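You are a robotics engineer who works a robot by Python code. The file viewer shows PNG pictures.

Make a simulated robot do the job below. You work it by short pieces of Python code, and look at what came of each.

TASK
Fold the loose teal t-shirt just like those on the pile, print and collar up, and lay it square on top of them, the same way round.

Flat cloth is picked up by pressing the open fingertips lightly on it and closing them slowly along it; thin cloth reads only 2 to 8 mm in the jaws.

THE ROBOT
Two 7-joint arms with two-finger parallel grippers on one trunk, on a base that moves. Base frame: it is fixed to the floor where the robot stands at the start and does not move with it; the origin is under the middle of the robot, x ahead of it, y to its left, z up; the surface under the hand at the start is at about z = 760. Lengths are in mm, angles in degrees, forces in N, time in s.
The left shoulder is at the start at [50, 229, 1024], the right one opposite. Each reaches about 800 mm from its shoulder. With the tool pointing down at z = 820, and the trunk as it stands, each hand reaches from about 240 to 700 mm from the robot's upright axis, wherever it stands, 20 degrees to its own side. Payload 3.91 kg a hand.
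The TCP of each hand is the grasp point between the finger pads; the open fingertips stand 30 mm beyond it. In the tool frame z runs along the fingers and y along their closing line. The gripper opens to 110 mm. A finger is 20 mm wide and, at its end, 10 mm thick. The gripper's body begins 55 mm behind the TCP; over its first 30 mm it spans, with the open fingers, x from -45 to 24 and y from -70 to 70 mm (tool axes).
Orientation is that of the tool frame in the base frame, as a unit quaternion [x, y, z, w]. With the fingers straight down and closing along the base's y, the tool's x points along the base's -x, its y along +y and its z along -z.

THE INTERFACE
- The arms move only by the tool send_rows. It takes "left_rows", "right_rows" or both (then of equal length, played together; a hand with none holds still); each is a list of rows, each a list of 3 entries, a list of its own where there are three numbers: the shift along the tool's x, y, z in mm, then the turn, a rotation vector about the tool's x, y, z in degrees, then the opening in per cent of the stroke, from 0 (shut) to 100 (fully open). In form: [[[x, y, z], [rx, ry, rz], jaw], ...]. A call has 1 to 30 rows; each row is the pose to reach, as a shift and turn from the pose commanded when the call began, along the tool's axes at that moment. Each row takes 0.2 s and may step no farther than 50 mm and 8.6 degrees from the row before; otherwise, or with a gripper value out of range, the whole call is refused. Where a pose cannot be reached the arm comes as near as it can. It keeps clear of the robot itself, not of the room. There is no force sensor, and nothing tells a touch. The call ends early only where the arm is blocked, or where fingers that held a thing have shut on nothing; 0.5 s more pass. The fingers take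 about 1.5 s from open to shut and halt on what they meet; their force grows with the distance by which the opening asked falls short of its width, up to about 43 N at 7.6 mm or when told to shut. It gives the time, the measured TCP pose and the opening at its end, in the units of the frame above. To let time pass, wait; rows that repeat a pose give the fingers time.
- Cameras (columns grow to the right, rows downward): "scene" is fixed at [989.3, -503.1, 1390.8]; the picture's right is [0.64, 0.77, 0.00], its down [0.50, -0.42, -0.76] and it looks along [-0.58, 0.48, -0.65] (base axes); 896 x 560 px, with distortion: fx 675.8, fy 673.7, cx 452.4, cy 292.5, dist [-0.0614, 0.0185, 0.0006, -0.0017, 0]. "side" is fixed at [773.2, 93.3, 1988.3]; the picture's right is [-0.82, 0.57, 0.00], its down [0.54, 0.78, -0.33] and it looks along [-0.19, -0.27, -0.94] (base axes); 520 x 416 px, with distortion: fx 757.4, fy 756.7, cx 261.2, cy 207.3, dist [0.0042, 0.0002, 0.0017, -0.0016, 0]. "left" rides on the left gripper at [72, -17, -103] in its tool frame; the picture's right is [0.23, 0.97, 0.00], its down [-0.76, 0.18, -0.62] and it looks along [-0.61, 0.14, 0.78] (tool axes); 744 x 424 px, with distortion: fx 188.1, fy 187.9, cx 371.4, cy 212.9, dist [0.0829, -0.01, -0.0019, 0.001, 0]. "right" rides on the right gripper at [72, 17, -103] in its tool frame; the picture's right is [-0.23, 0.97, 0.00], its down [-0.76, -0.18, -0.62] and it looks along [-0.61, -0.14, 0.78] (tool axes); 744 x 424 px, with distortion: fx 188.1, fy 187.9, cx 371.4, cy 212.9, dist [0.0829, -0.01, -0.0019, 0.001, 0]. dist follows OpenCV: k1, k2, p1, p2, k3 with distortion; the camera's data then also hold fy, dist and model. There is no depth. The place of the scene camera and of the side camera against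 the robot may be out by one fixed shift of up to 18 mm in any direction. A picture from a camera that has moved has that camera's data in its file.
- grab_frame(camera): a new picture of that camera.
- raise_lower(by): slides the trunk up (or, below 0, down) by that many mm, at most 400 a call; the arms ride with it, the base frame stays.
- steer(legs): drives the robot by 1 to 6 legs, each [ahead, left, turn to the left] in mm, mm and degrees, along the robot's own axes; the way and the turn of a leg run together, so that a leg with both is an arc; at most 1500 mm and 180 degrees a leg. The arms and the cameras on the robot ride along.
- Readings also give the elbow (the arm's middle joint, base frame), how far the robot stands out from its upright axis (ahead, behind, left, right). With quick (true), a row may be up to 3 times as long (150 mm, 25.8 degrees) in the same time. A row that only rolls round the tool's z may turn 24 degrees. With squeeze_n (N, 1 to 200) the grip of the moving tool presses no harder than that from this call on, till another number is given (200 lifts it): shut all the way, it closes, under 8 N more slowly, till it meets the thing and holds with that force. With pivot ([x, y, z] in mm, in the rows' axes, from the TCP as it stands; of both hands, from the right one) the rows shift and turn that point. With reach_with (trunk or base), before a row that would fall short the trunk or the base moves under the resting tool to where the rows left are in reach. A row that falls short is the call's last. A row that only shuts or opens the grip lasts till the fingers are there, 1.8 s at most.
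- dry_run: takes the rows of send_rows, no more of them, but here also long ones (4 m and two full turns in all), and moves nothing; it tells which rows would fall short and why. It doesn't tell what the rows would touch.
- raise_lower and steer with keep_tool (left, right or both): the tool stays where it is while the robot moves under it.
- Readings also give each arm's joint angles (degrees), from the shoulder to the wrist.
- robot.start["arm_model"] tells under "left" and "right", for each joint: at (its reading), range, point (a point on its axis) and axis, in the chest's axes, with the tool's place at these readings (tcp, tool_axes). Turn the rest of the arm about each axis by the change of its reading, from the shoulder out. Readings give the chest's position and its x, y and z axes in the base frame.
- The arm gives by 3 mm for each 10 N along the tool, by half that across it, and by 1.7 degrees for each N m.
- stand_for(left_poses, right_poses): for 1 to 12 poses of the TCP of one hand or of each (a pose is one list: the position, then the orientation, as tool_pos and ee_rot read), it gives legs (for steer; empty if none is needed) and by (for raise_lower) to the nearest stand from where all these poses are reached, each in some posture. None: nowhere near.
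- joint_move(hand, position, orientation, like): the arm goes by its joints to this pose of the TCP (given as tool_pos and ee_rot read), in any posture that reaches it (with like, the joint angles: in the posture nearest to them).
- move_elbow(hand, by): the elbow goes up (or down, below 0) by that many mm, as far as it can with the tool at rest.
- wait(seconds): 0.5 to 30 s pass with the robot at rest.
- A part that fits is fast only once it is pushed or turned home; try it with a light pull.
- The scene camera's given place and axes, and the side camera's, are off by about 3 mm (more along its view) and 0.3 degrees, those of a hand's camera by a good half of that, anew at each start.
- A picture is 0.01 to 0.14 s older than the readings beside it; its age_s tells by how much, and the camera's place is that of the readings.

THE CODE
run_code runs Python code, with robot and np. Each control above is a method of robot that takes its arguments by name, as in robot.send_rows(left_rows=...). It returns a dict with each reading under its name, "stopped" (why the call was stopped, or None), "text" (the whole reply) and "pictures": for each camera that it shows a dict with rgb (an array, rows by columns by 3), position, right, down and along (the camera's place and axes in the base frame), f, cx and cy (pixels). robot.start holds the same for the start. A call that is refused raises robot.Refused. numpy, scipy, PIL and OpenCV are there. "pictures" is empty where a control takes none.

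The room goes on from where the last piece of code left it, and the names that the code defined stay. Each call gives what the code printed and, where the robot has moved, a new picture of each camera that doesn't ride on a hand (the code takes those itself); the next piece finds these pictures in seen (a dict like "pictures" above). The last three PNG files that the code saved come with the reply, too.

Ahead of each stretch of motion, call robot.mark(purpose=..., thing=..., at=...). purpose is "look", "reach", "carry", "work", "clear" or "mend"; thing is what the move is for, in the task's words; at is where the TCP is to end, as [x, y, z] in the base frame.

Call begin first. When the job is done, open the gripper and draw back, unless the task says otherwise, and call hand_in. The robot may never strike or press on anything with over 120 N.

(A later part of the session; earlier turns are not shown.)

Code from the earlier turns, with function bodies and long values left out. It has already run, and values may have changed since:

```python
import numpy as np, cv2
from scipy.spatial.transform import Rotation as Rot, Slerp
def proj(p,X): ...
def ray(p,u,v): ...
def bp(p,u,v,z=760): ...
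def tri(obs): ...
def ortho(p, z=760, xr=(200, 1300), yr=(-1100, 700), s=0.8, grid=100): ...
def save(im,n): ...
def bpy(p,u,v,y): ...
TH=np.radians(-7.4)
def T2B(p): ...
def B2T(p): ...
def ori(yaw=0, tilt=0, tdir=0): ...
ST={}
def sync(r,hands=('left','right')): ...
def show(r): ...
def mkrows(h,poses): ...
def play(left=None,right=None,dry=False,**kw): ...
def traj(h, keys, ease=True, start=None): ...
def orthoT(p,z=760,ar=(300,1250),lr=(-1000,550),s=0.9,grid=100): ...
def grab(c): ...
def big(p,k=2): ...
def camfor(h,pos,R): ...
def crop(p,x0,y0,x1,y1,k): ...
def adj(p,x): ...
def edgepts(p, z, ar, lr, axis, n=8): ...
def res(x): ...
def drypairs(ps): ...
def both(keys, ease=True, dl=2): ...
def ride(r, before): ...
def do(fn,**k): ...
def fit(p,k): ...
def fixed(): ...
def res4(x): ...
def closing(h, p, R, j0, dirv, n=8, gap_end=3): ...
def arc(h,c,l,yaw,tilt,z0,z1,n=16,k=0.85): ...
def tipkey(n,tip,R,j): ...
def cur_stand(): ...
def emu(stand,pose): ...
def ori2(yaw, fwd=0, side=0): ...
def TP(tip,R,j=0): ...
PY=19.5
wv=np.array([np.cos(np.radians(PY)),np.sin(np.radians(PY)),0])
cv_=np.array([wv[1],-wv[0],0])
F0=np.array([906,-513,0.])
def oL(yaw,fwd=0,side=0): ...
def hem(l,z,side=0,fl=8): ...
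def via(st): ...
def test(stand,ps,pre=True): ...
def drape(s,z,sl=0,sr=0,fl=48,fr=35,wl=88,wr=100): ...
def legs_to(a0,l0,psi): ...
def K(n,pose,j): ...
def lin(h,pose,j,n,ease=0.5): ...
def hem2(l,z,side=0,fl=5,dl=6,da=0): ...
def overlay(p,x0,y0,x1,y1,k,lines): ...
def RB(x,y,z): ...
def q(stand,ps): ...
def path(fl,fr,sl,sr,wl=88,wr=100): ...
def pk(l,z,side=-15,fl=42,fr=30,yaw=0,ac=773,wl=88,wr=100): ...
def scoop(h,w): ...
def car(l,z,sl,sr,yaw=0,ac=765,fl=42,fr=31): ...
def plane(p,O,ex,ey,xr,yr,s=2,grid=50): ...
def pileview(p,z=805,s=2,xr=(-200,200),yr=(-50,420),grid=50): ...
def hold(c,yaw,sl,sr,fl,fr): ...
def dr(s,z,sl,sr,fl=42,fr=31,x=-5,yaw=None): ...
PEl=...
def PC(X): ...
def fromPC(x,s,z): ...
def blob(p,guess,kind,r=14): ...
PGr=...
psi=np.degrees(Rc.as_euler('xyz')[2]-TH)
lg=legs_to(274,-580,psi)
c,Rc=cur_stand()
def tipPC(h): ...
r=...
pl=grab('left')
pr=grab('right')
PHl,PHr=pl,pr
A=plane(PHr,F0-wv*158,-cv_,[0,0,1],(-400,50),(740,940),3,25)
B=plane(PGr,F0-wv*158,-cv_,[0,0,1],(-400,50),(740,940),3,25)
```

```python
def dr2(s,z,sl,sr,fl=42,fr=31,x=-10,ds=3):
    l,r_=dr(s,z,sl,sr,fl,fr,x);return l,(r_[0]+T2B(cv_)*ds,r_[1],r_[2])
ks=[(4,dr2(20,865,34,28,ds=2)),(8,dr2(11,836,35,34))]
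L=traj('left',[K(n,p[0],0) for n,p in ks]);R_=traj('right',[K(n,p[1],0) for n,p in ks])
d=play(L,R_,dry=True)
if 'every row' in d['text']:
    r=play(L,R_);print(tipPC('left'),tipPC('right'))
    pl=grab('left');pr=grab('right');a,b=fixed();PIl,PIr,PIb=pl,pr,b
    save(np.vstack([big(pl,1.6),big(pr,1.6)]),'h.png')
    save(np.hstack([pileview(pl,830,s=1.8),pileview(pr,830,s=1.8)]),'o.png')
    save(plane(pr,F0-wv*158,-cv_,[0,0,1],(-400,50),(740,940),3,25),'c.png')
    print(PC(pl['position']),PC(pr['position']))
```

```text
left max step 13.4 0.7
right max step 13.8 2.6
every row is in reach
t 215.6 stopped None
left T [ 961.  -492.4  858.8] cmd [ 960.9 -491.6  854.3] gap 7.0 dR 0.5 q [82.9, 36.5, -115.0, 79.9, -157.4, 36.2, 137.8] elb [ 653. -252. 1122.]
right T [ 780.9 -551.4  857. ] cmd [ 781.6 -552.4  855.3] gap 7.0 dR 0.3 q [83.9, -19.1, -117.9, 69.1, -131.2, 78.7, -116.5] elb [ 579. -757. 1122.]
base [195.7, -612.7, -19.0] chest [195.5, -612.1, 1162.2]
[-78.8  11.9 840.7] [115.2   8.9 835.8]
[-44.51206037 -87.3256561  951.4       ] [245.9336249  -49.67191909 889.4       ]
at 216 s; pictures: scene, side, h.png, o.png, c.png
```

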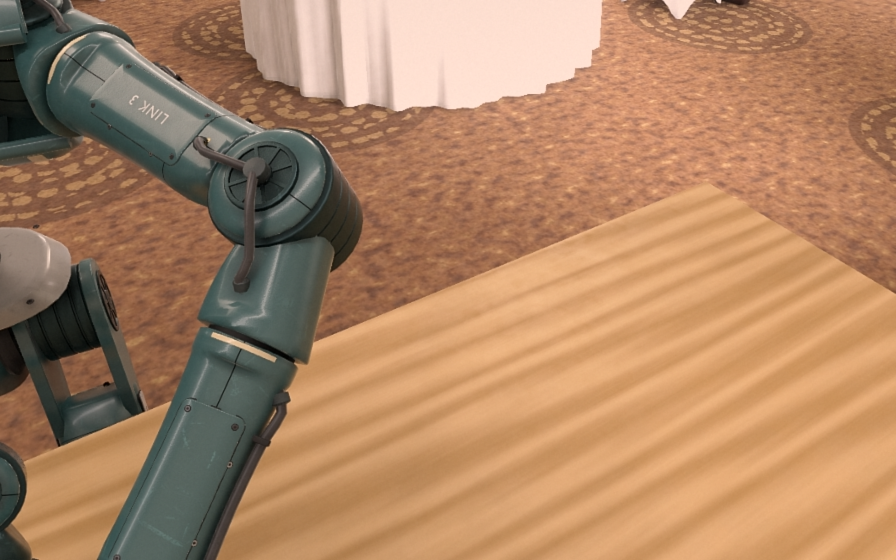

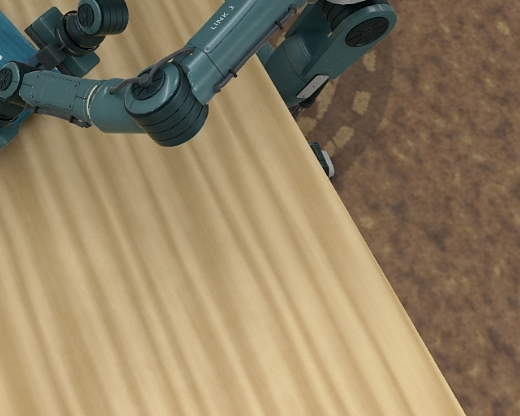

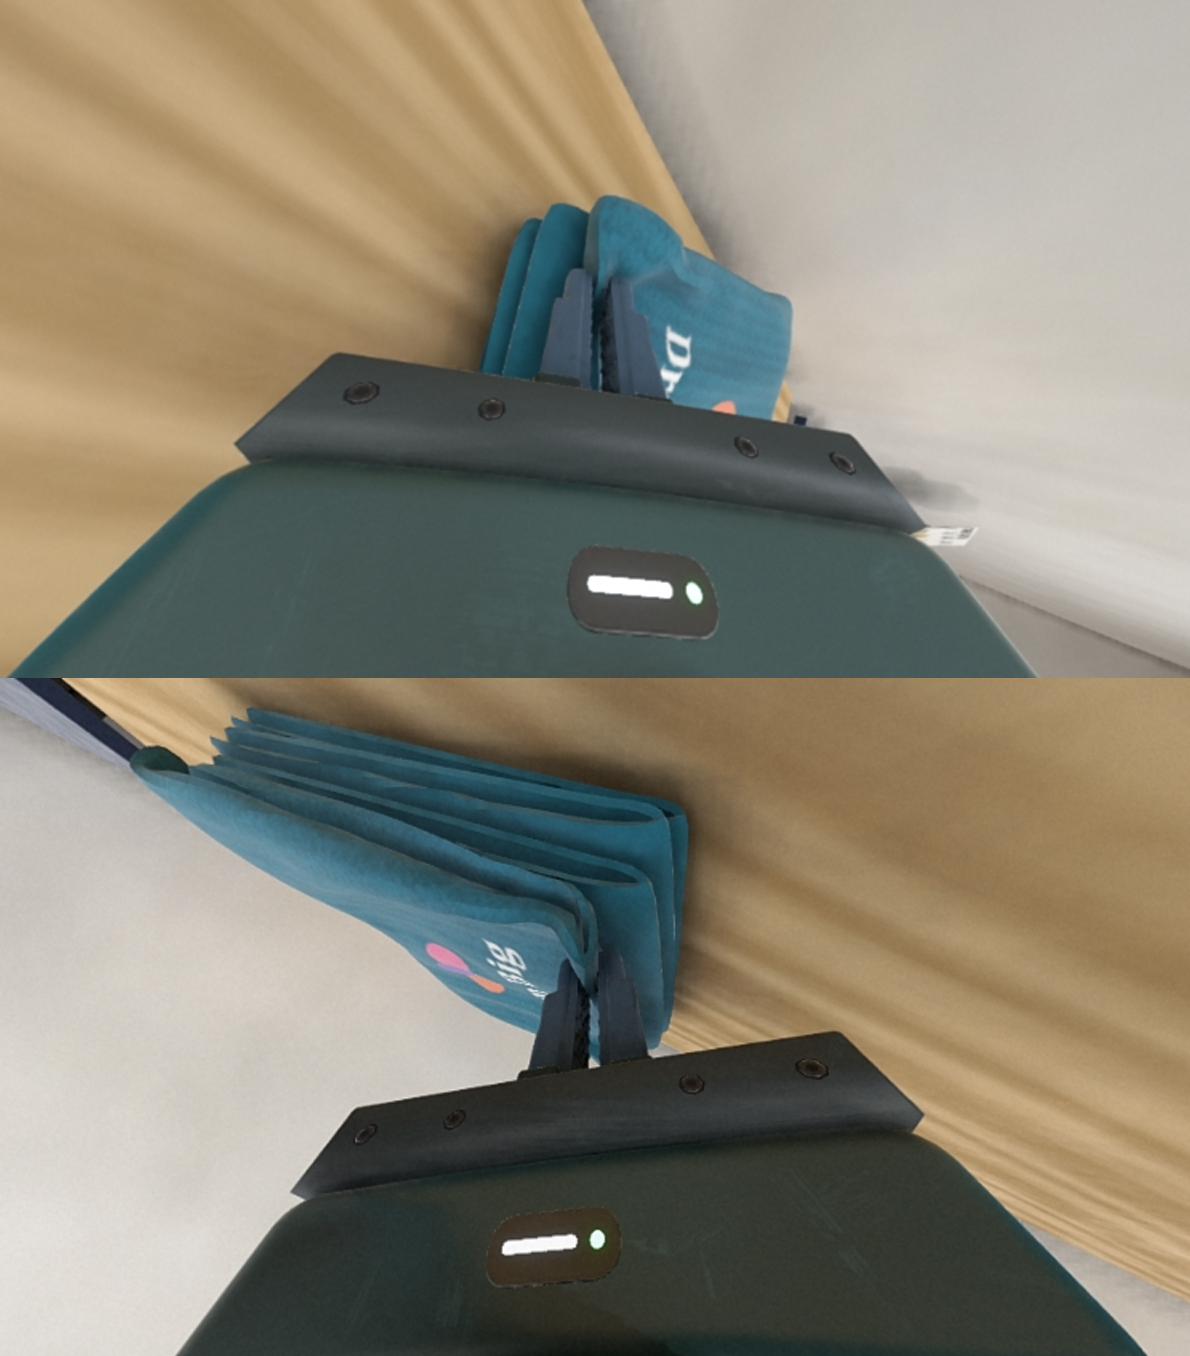

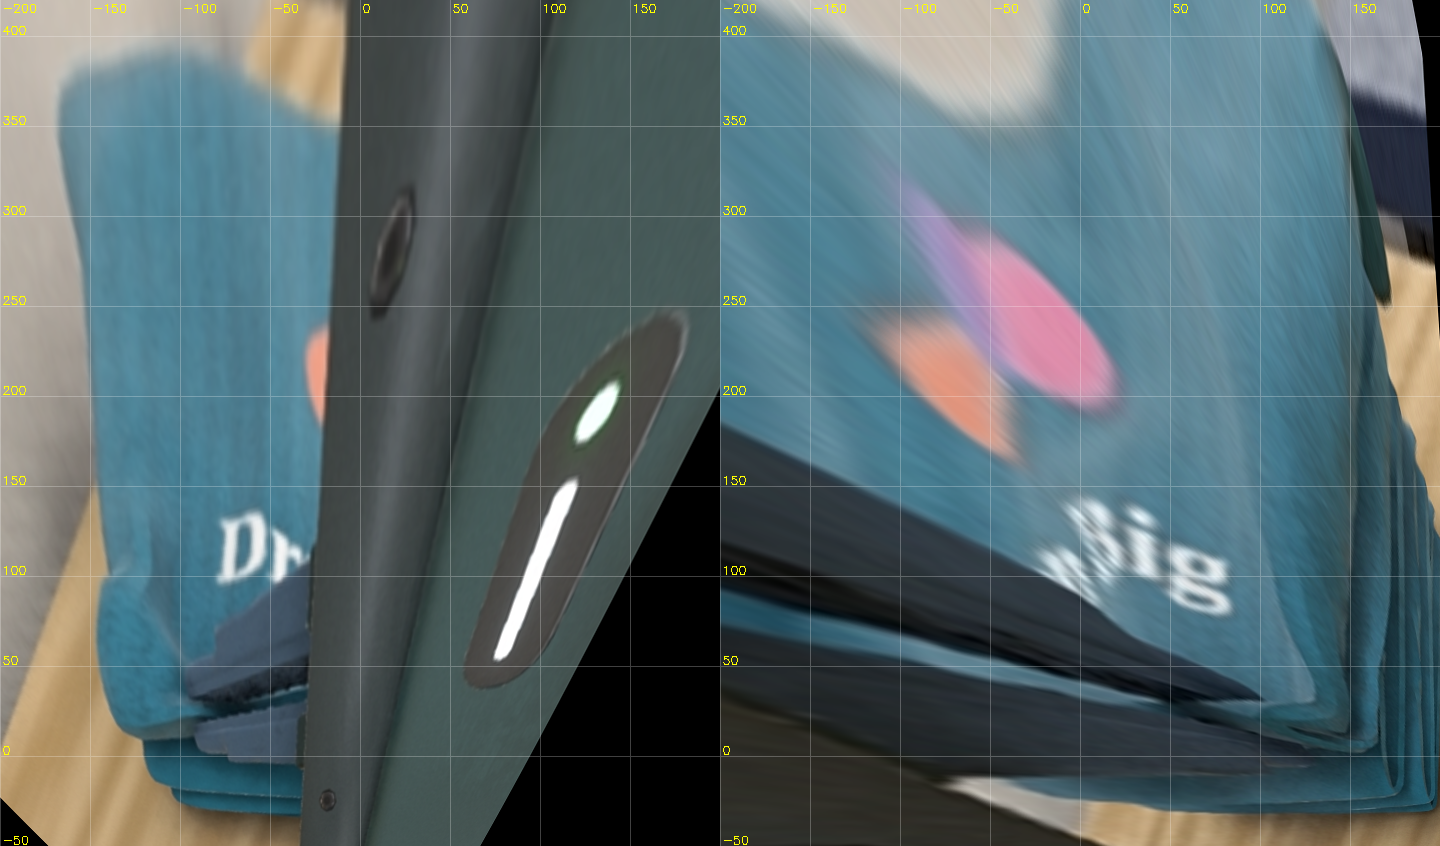

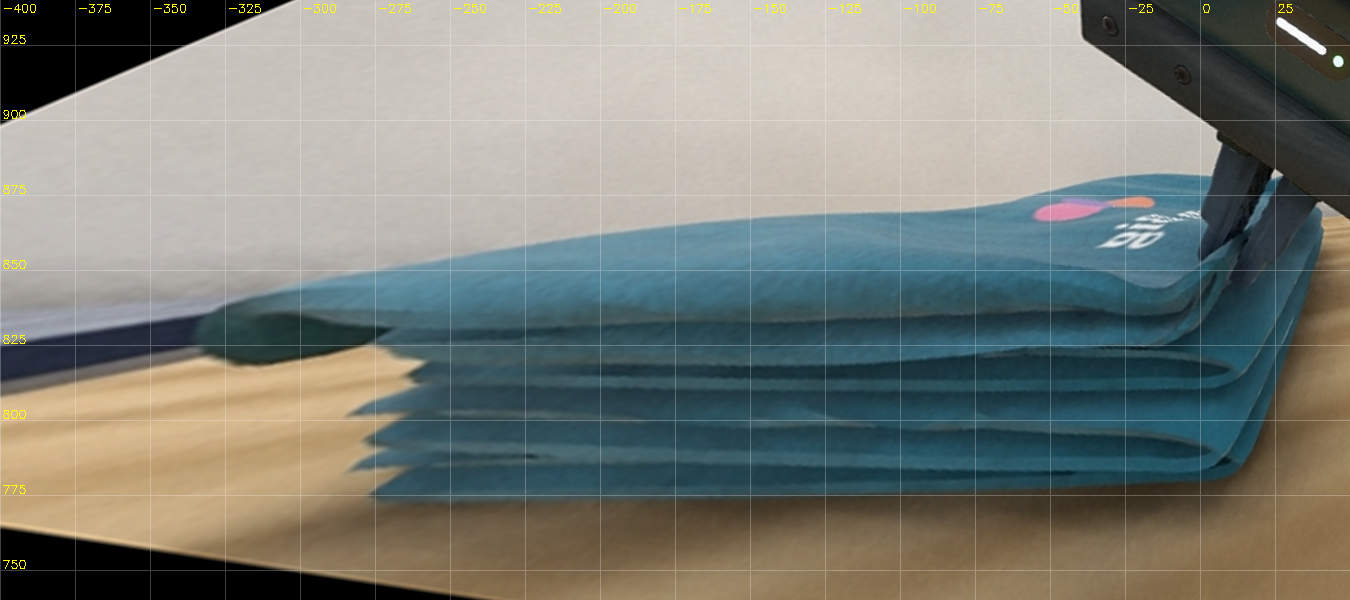

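```python
def rel(s,zl,zr,sl=35,sr=34,fl=42,fr=31):
    return dr2(s,zl,sl,sr,fl,fr)[0],dr2(s,zr+2,sl,sr,fl,fr)[1]
robot.mark(purpose='clear',thing='folded t-shirt on the pile',at=rel(-40,900,896)[1][0].round().tolist())
ks=[(1,rel(10,842,838),8),(4,rel(0,851,846),28)]
L=traj('left',[K(n,p[0],j) for n,p,j in ks],ease=False);R_=traj('right',[K(n,p[1],j) for n,p,j in ks],ease=False)
d=play(L,R_,dry=True)
if 'every row' in d['text']:
    r=play(L,R_);print(tipPC('left'),tipPC('right'))
    pl=grab('left');pr=grab('right')
    save(np.vstack([crop(pl,230,60,530,280,3.4),crop(pr,170,20,470,240,3.4)]),'h.png')
    save(plane(pr,F0-wv*158,-cv_,[0,0,1],(-400,50),(740,940),3,25),'c.png')
```

```text
left max step 6.1 0.0
right max step 5.0 0.0
every row is in reach
t 216.9 stopped None
left T [ 957.2 -481.3  869.5] cmd [ 957.3 -481.3  869.3] gap 31.0 dR 0.3 q [84.3, 39.0, -114.8, 83.1, -156.4, 37.5, 136.2] elb [ 649. -239. 1129.]
right T [ 778.5 -541.9  867.2] cmd [ 777.9 -542.   867.3] gap 31.4 dR 0.2 q [84.9, -20.1, -116.8, 69.0, -129.9, 79.8, -116.9] elb [ 579. -751. 1128.]
base [195.8, -612.7, -19.0] chest [196.1, -612.1, 1162.3]
[-79.   -0.  851.3] [114.4  -0.9 845.9]
at 217 s; pictures: scene, side, h.png, c.png
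```

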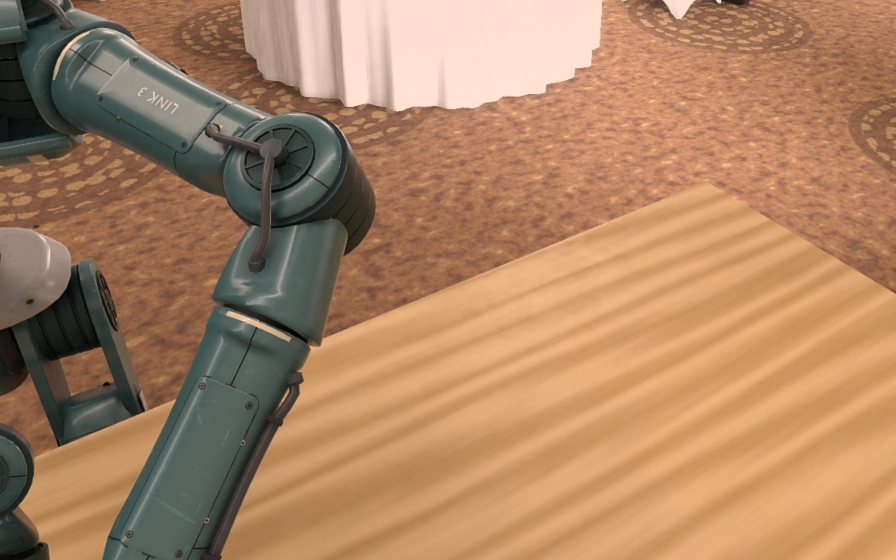

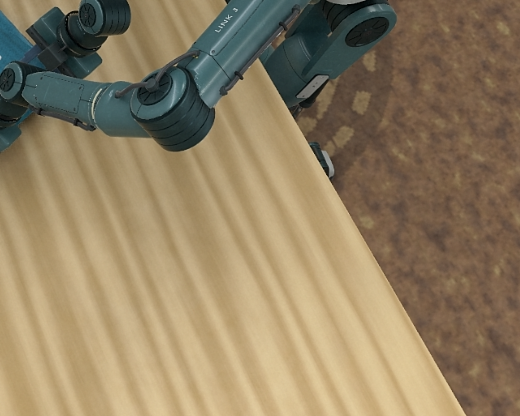

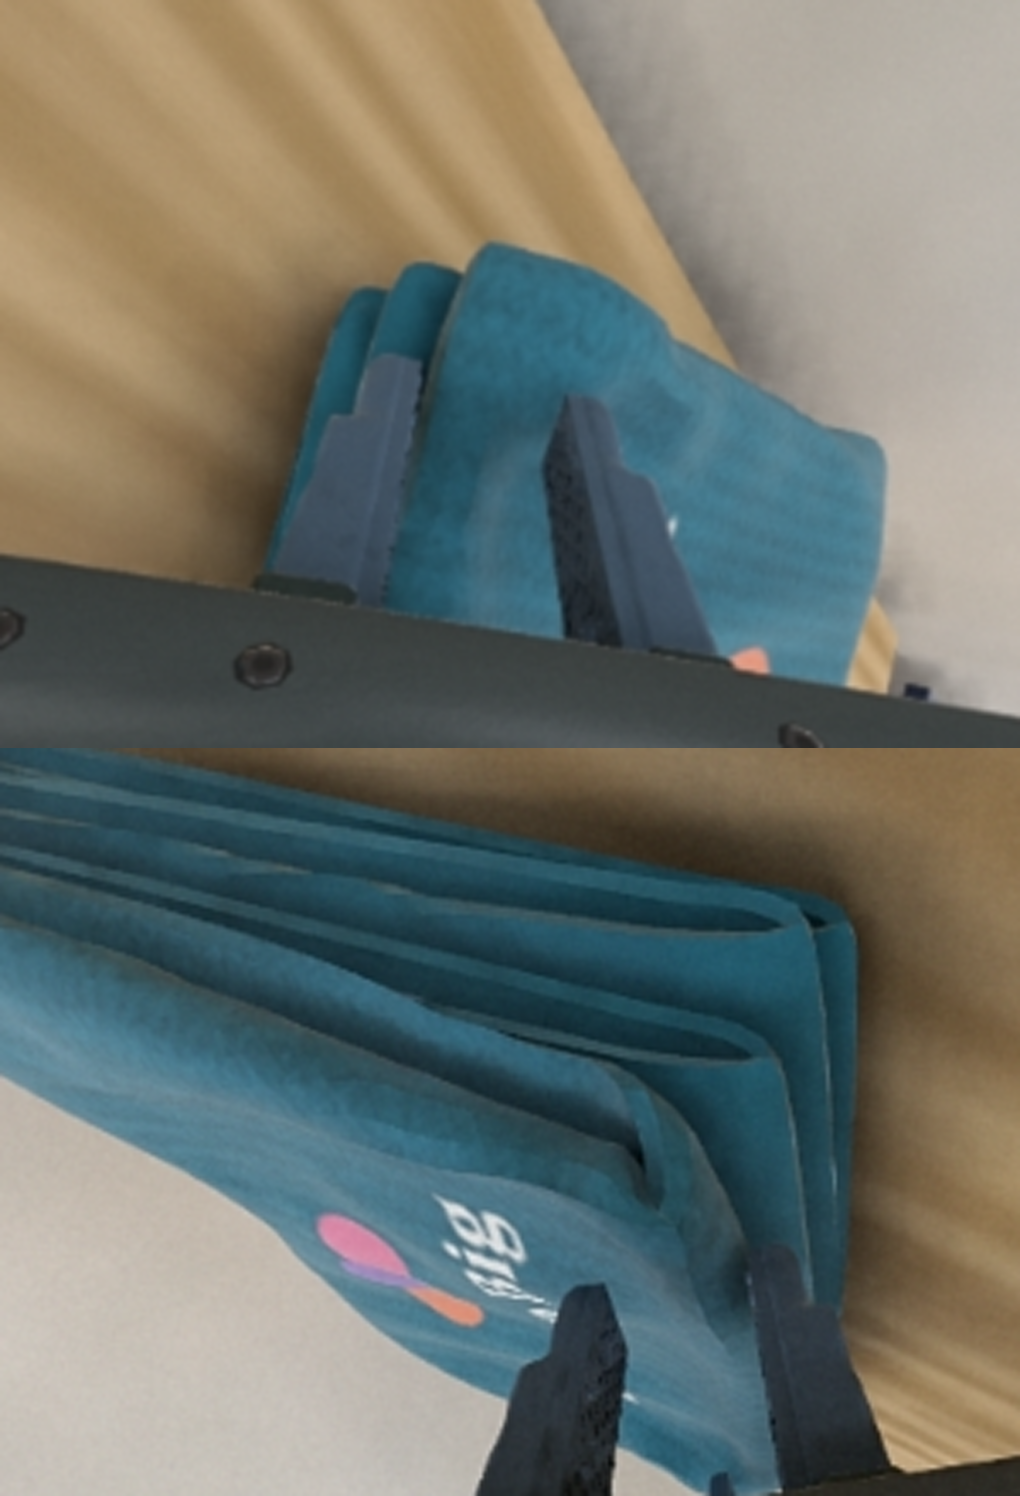

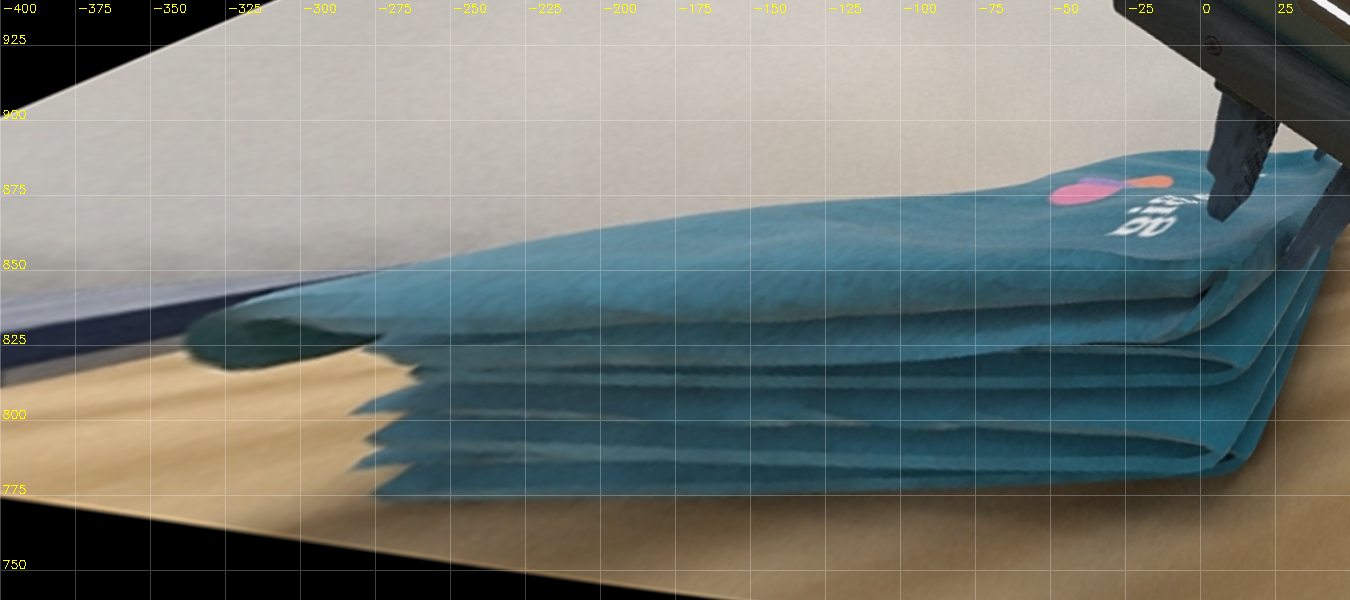

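```python
def tp(x,s,z,R): return TP(B2T(fromPC(x,s,z)),R)
eL=tp(120,130,1130,oL(PY,42,0));eR=tp(300,215,1090,ori2(PY,24,-5))
robot.mark(purpose='clear',thing='folded t-shirt on the pile',at=eR[0].round().tolist())
L=traj('left',[K(4,tp(-74,-22,900,oL(PY,42,31)),45),K(16,eL,70)])
R_=traj('right',[K(4,tp(122,-20,896,ori2(PY,30,28)),45),K(16,eR,70)])
d=play(L,R_,dry=True)
if 'every row' in d['text']:
    r=play(L,R_)
    pl=grab('left');pr=grab('right');a,b=fixed();PJl,PJr,PJb=pl,pr,b
    save(np.vstack([big(pl,1.6),big(pr,1.6)]),'h.png')
    save(np.hstack([pileview(pl,845,s=1.5),pileview(pr,845,s=1.5),pileview(PEl,824,s=1.5)]),'o.png')
    save(crop(b,0,0,120,160,6),'c.png')
    print(PC(pl['position']),PC(pr['position']))
```

```text
left max step 40.4 3.6
right max step 43.3 3.8
every row is in reach
t 221.3 stopped None
left T [ 817.5 -682.4 1151.1] cmd [ 817.4 -682.3 1152.3] gap 77.8 dR 0.2 q [120.5, 1.4, -106.5, 76.7, -98.0, 91.6, 101.5] elb [ 630. -432. 1314.]
right T [ 683.9 -821.6 1117.5] cmd [ 684.3 -822.1 1117.3] gap 77.8 dR 0.2 q [102.9, 51.8, -80.5, 114.1, -83.8, 81.7, -145.6] elb [  429. -1083.  1211.]
base [195.8, -612.7, -19.0] chest [196.3, -612.0, 1161.4]
[ 154.32843732  113.14755029 1277.3       ] [ 420.25014882  204.33122949 1183.8       ]
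at 221 s; pictures: scene, side, h.png, o.png, c.png
```

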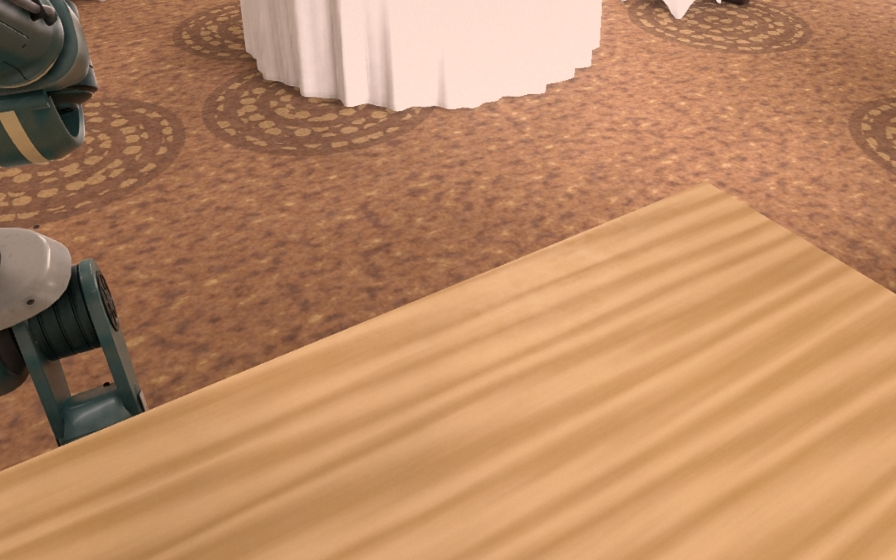

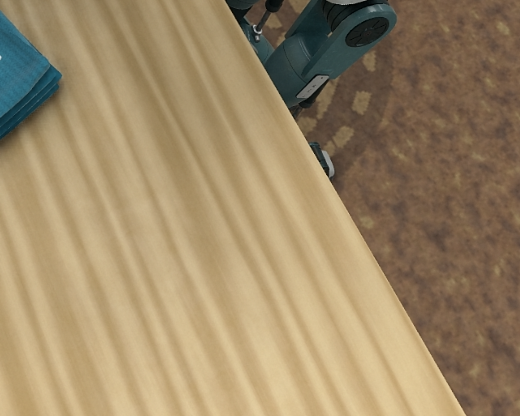

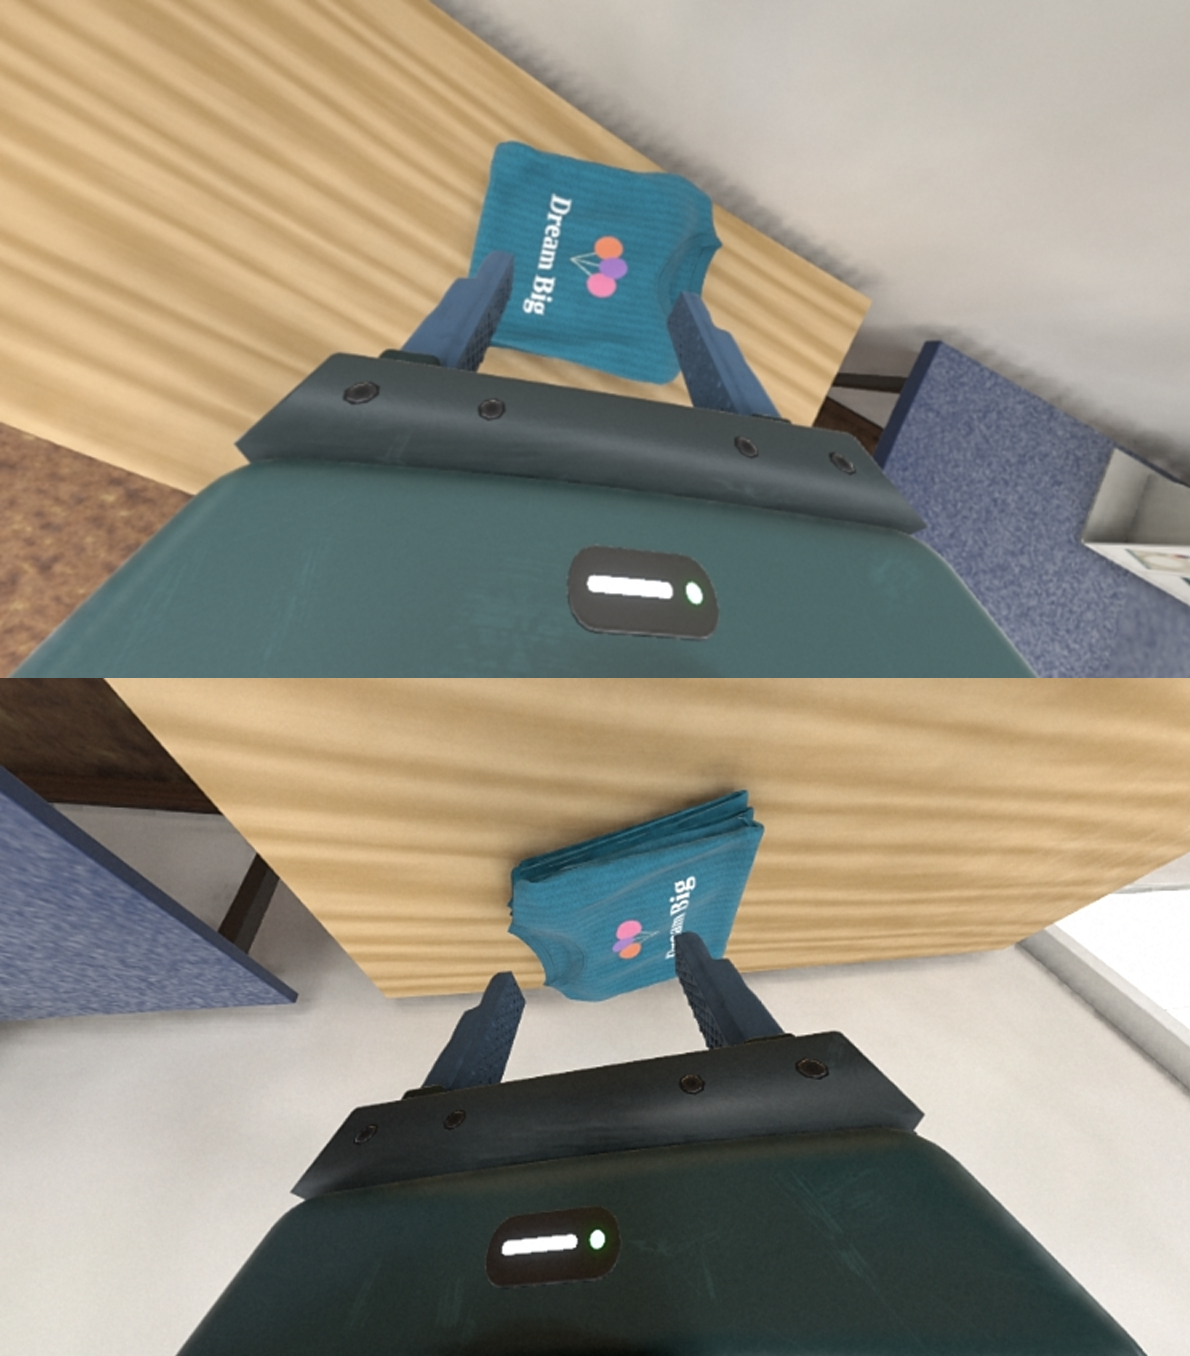

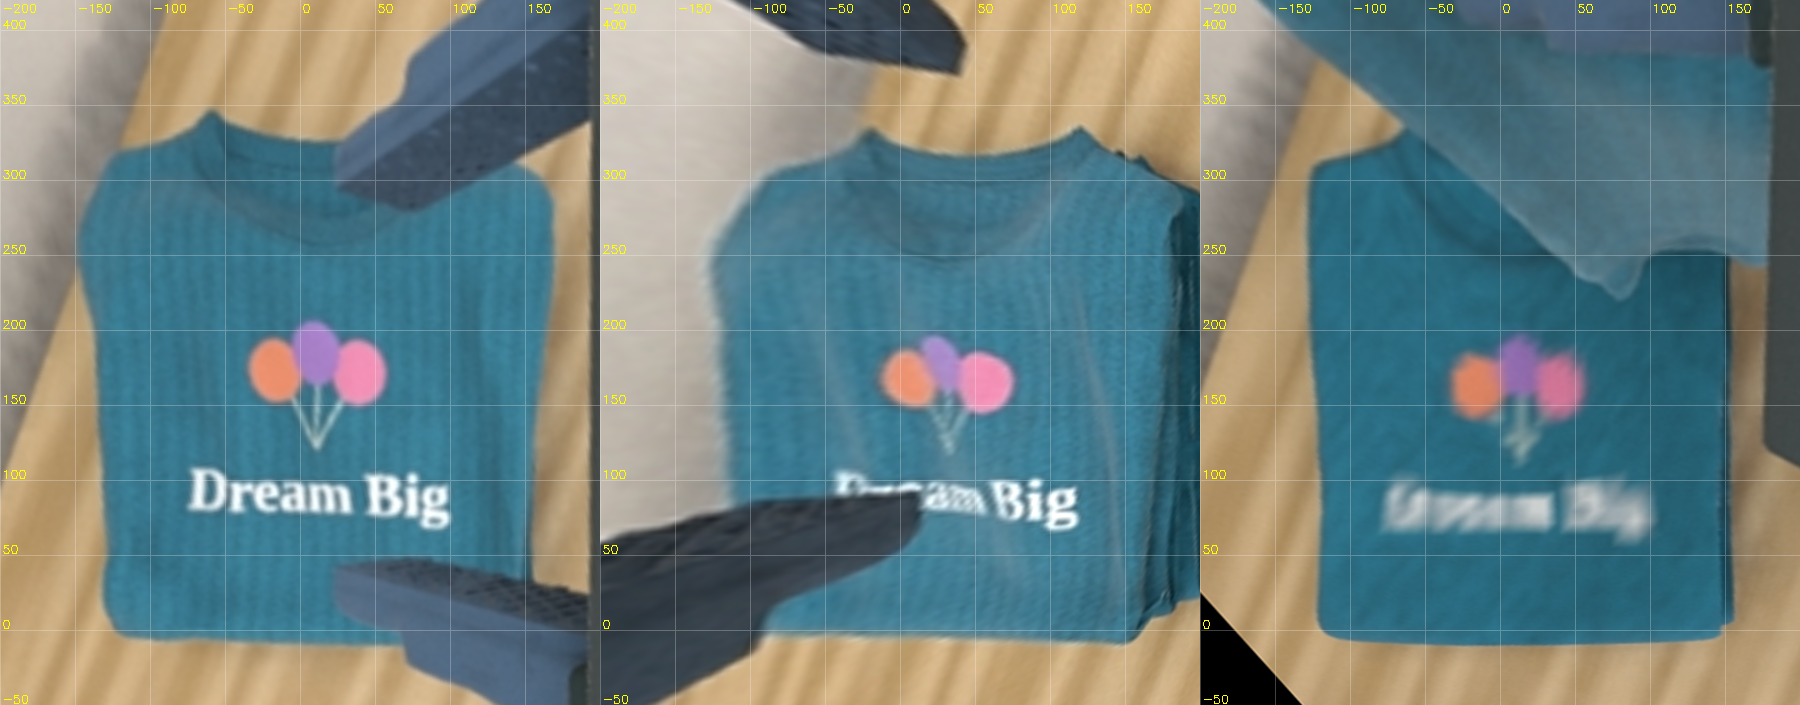

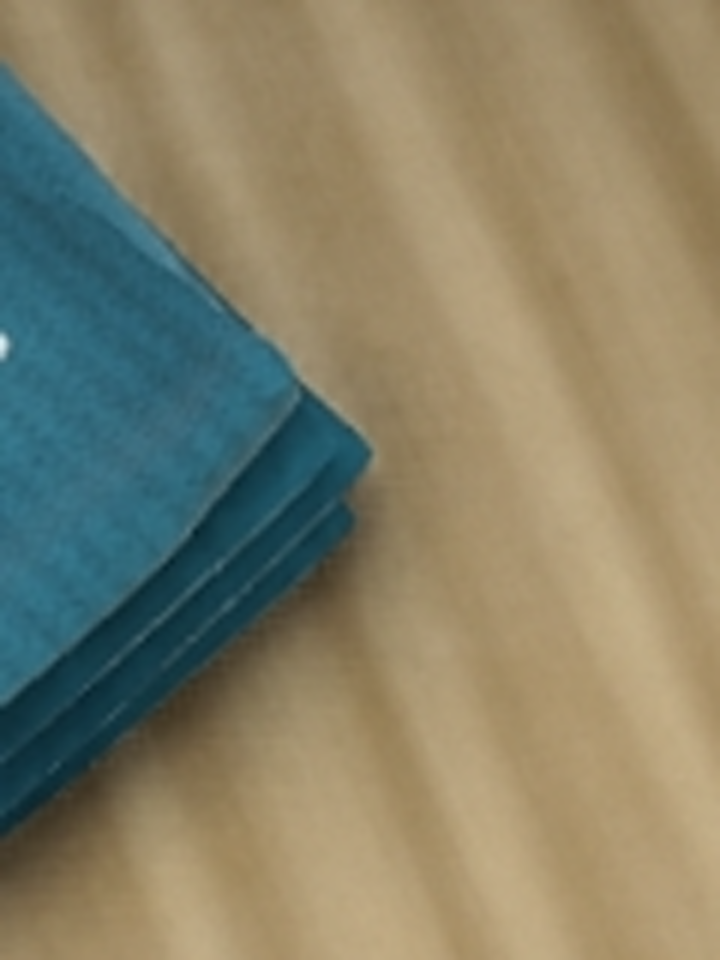

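```python
save(np.hstack([crop(PJl,280,70,470,250,4.5),crop(PJr,300,50,490,230,4.5)]),'c.png')
ims=[orthoT(p,760,(380,1260),(-1230,-150),0.7) for p in (PJl,PJr)]
save(np.hstack(ims),'o.png')
save(np.vstack([plane(PIr,F0+wv*105,-cv_,[0,0,1],(-400,50),(790,900),3,25),plane(PJr,F0+wv*128,-cv_,[0,0,1],(-400,50),(790,900),3,25)]),'d.png')
```

```text
at 221 s; pictures: c.png, o.png, d.png
```

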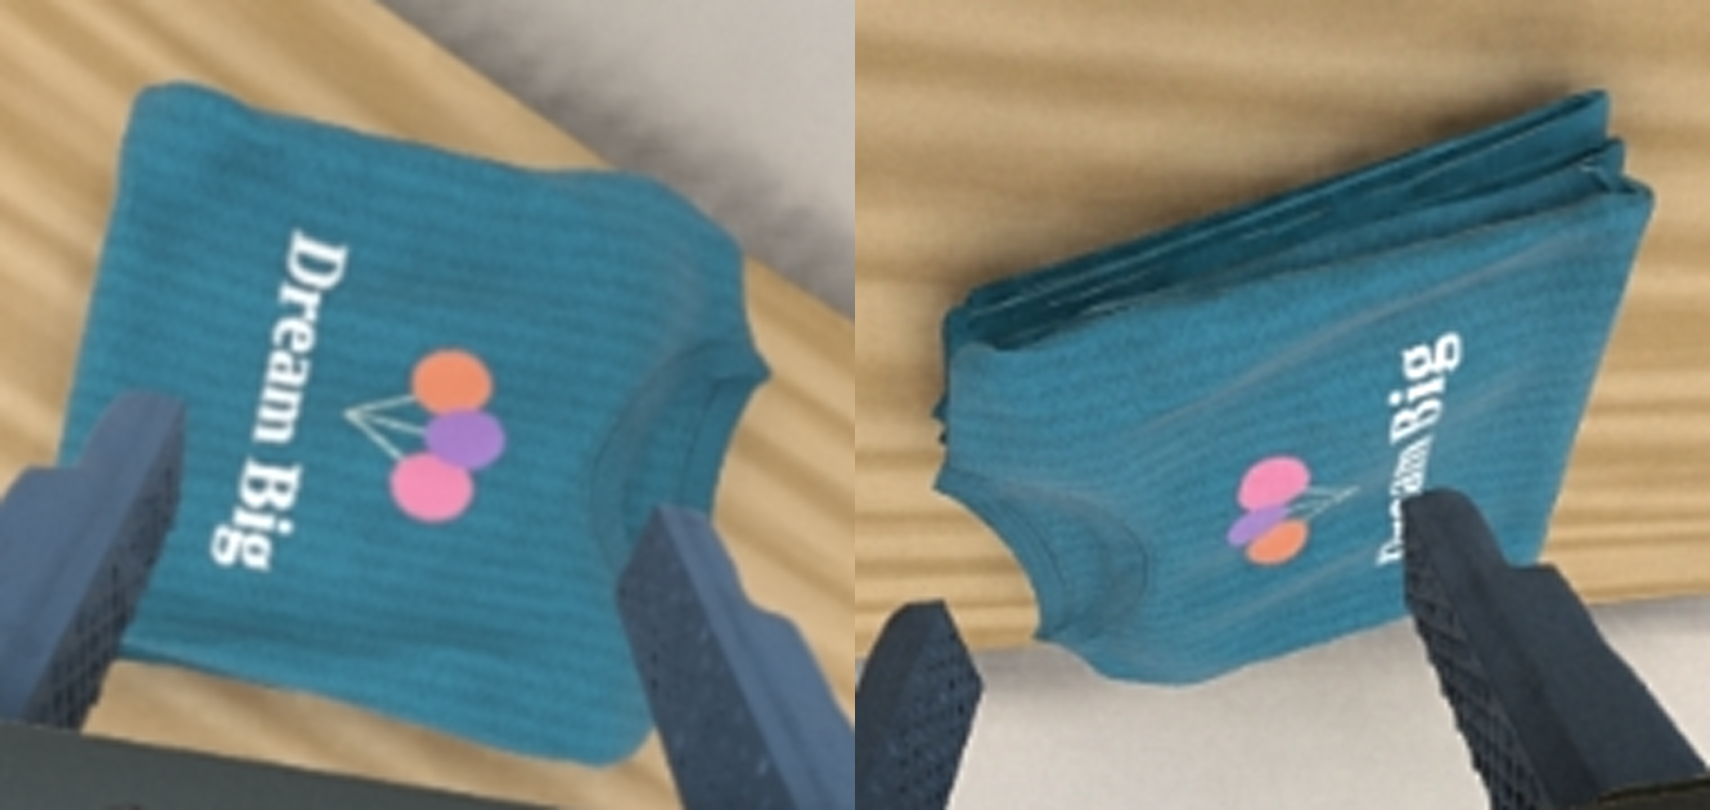

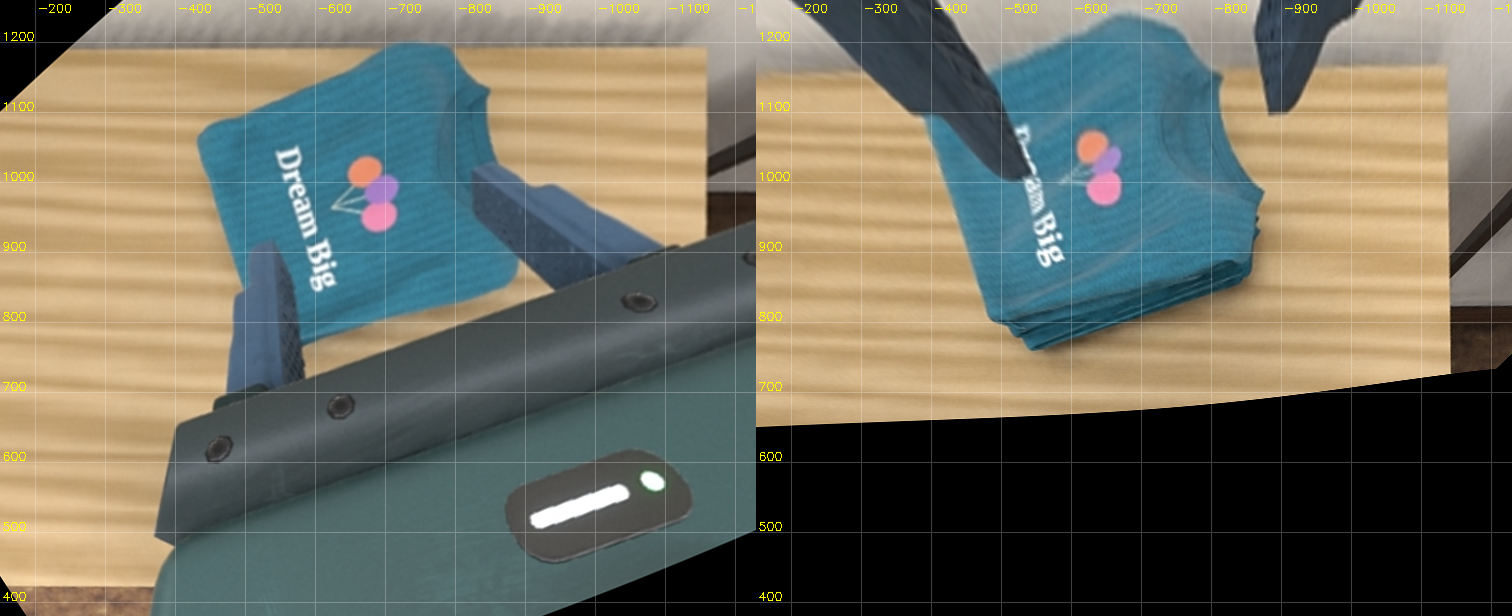

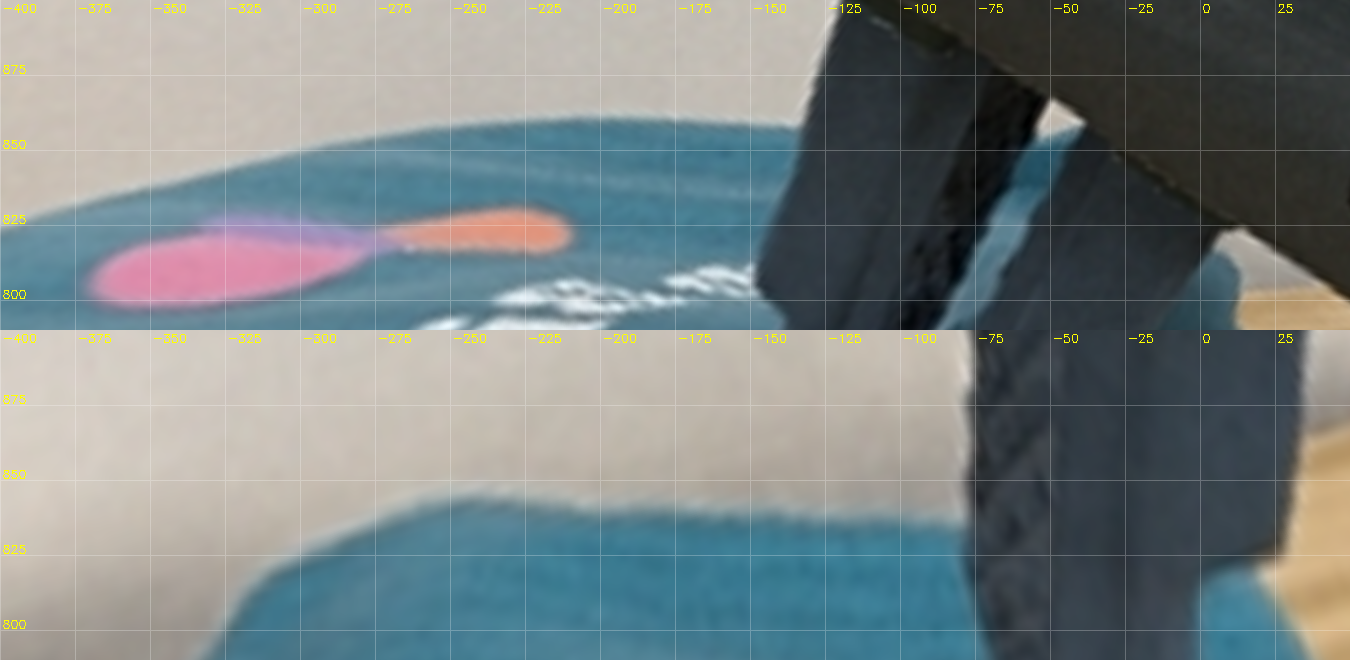

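Request:
hand_in()

```text
Handed in.
```

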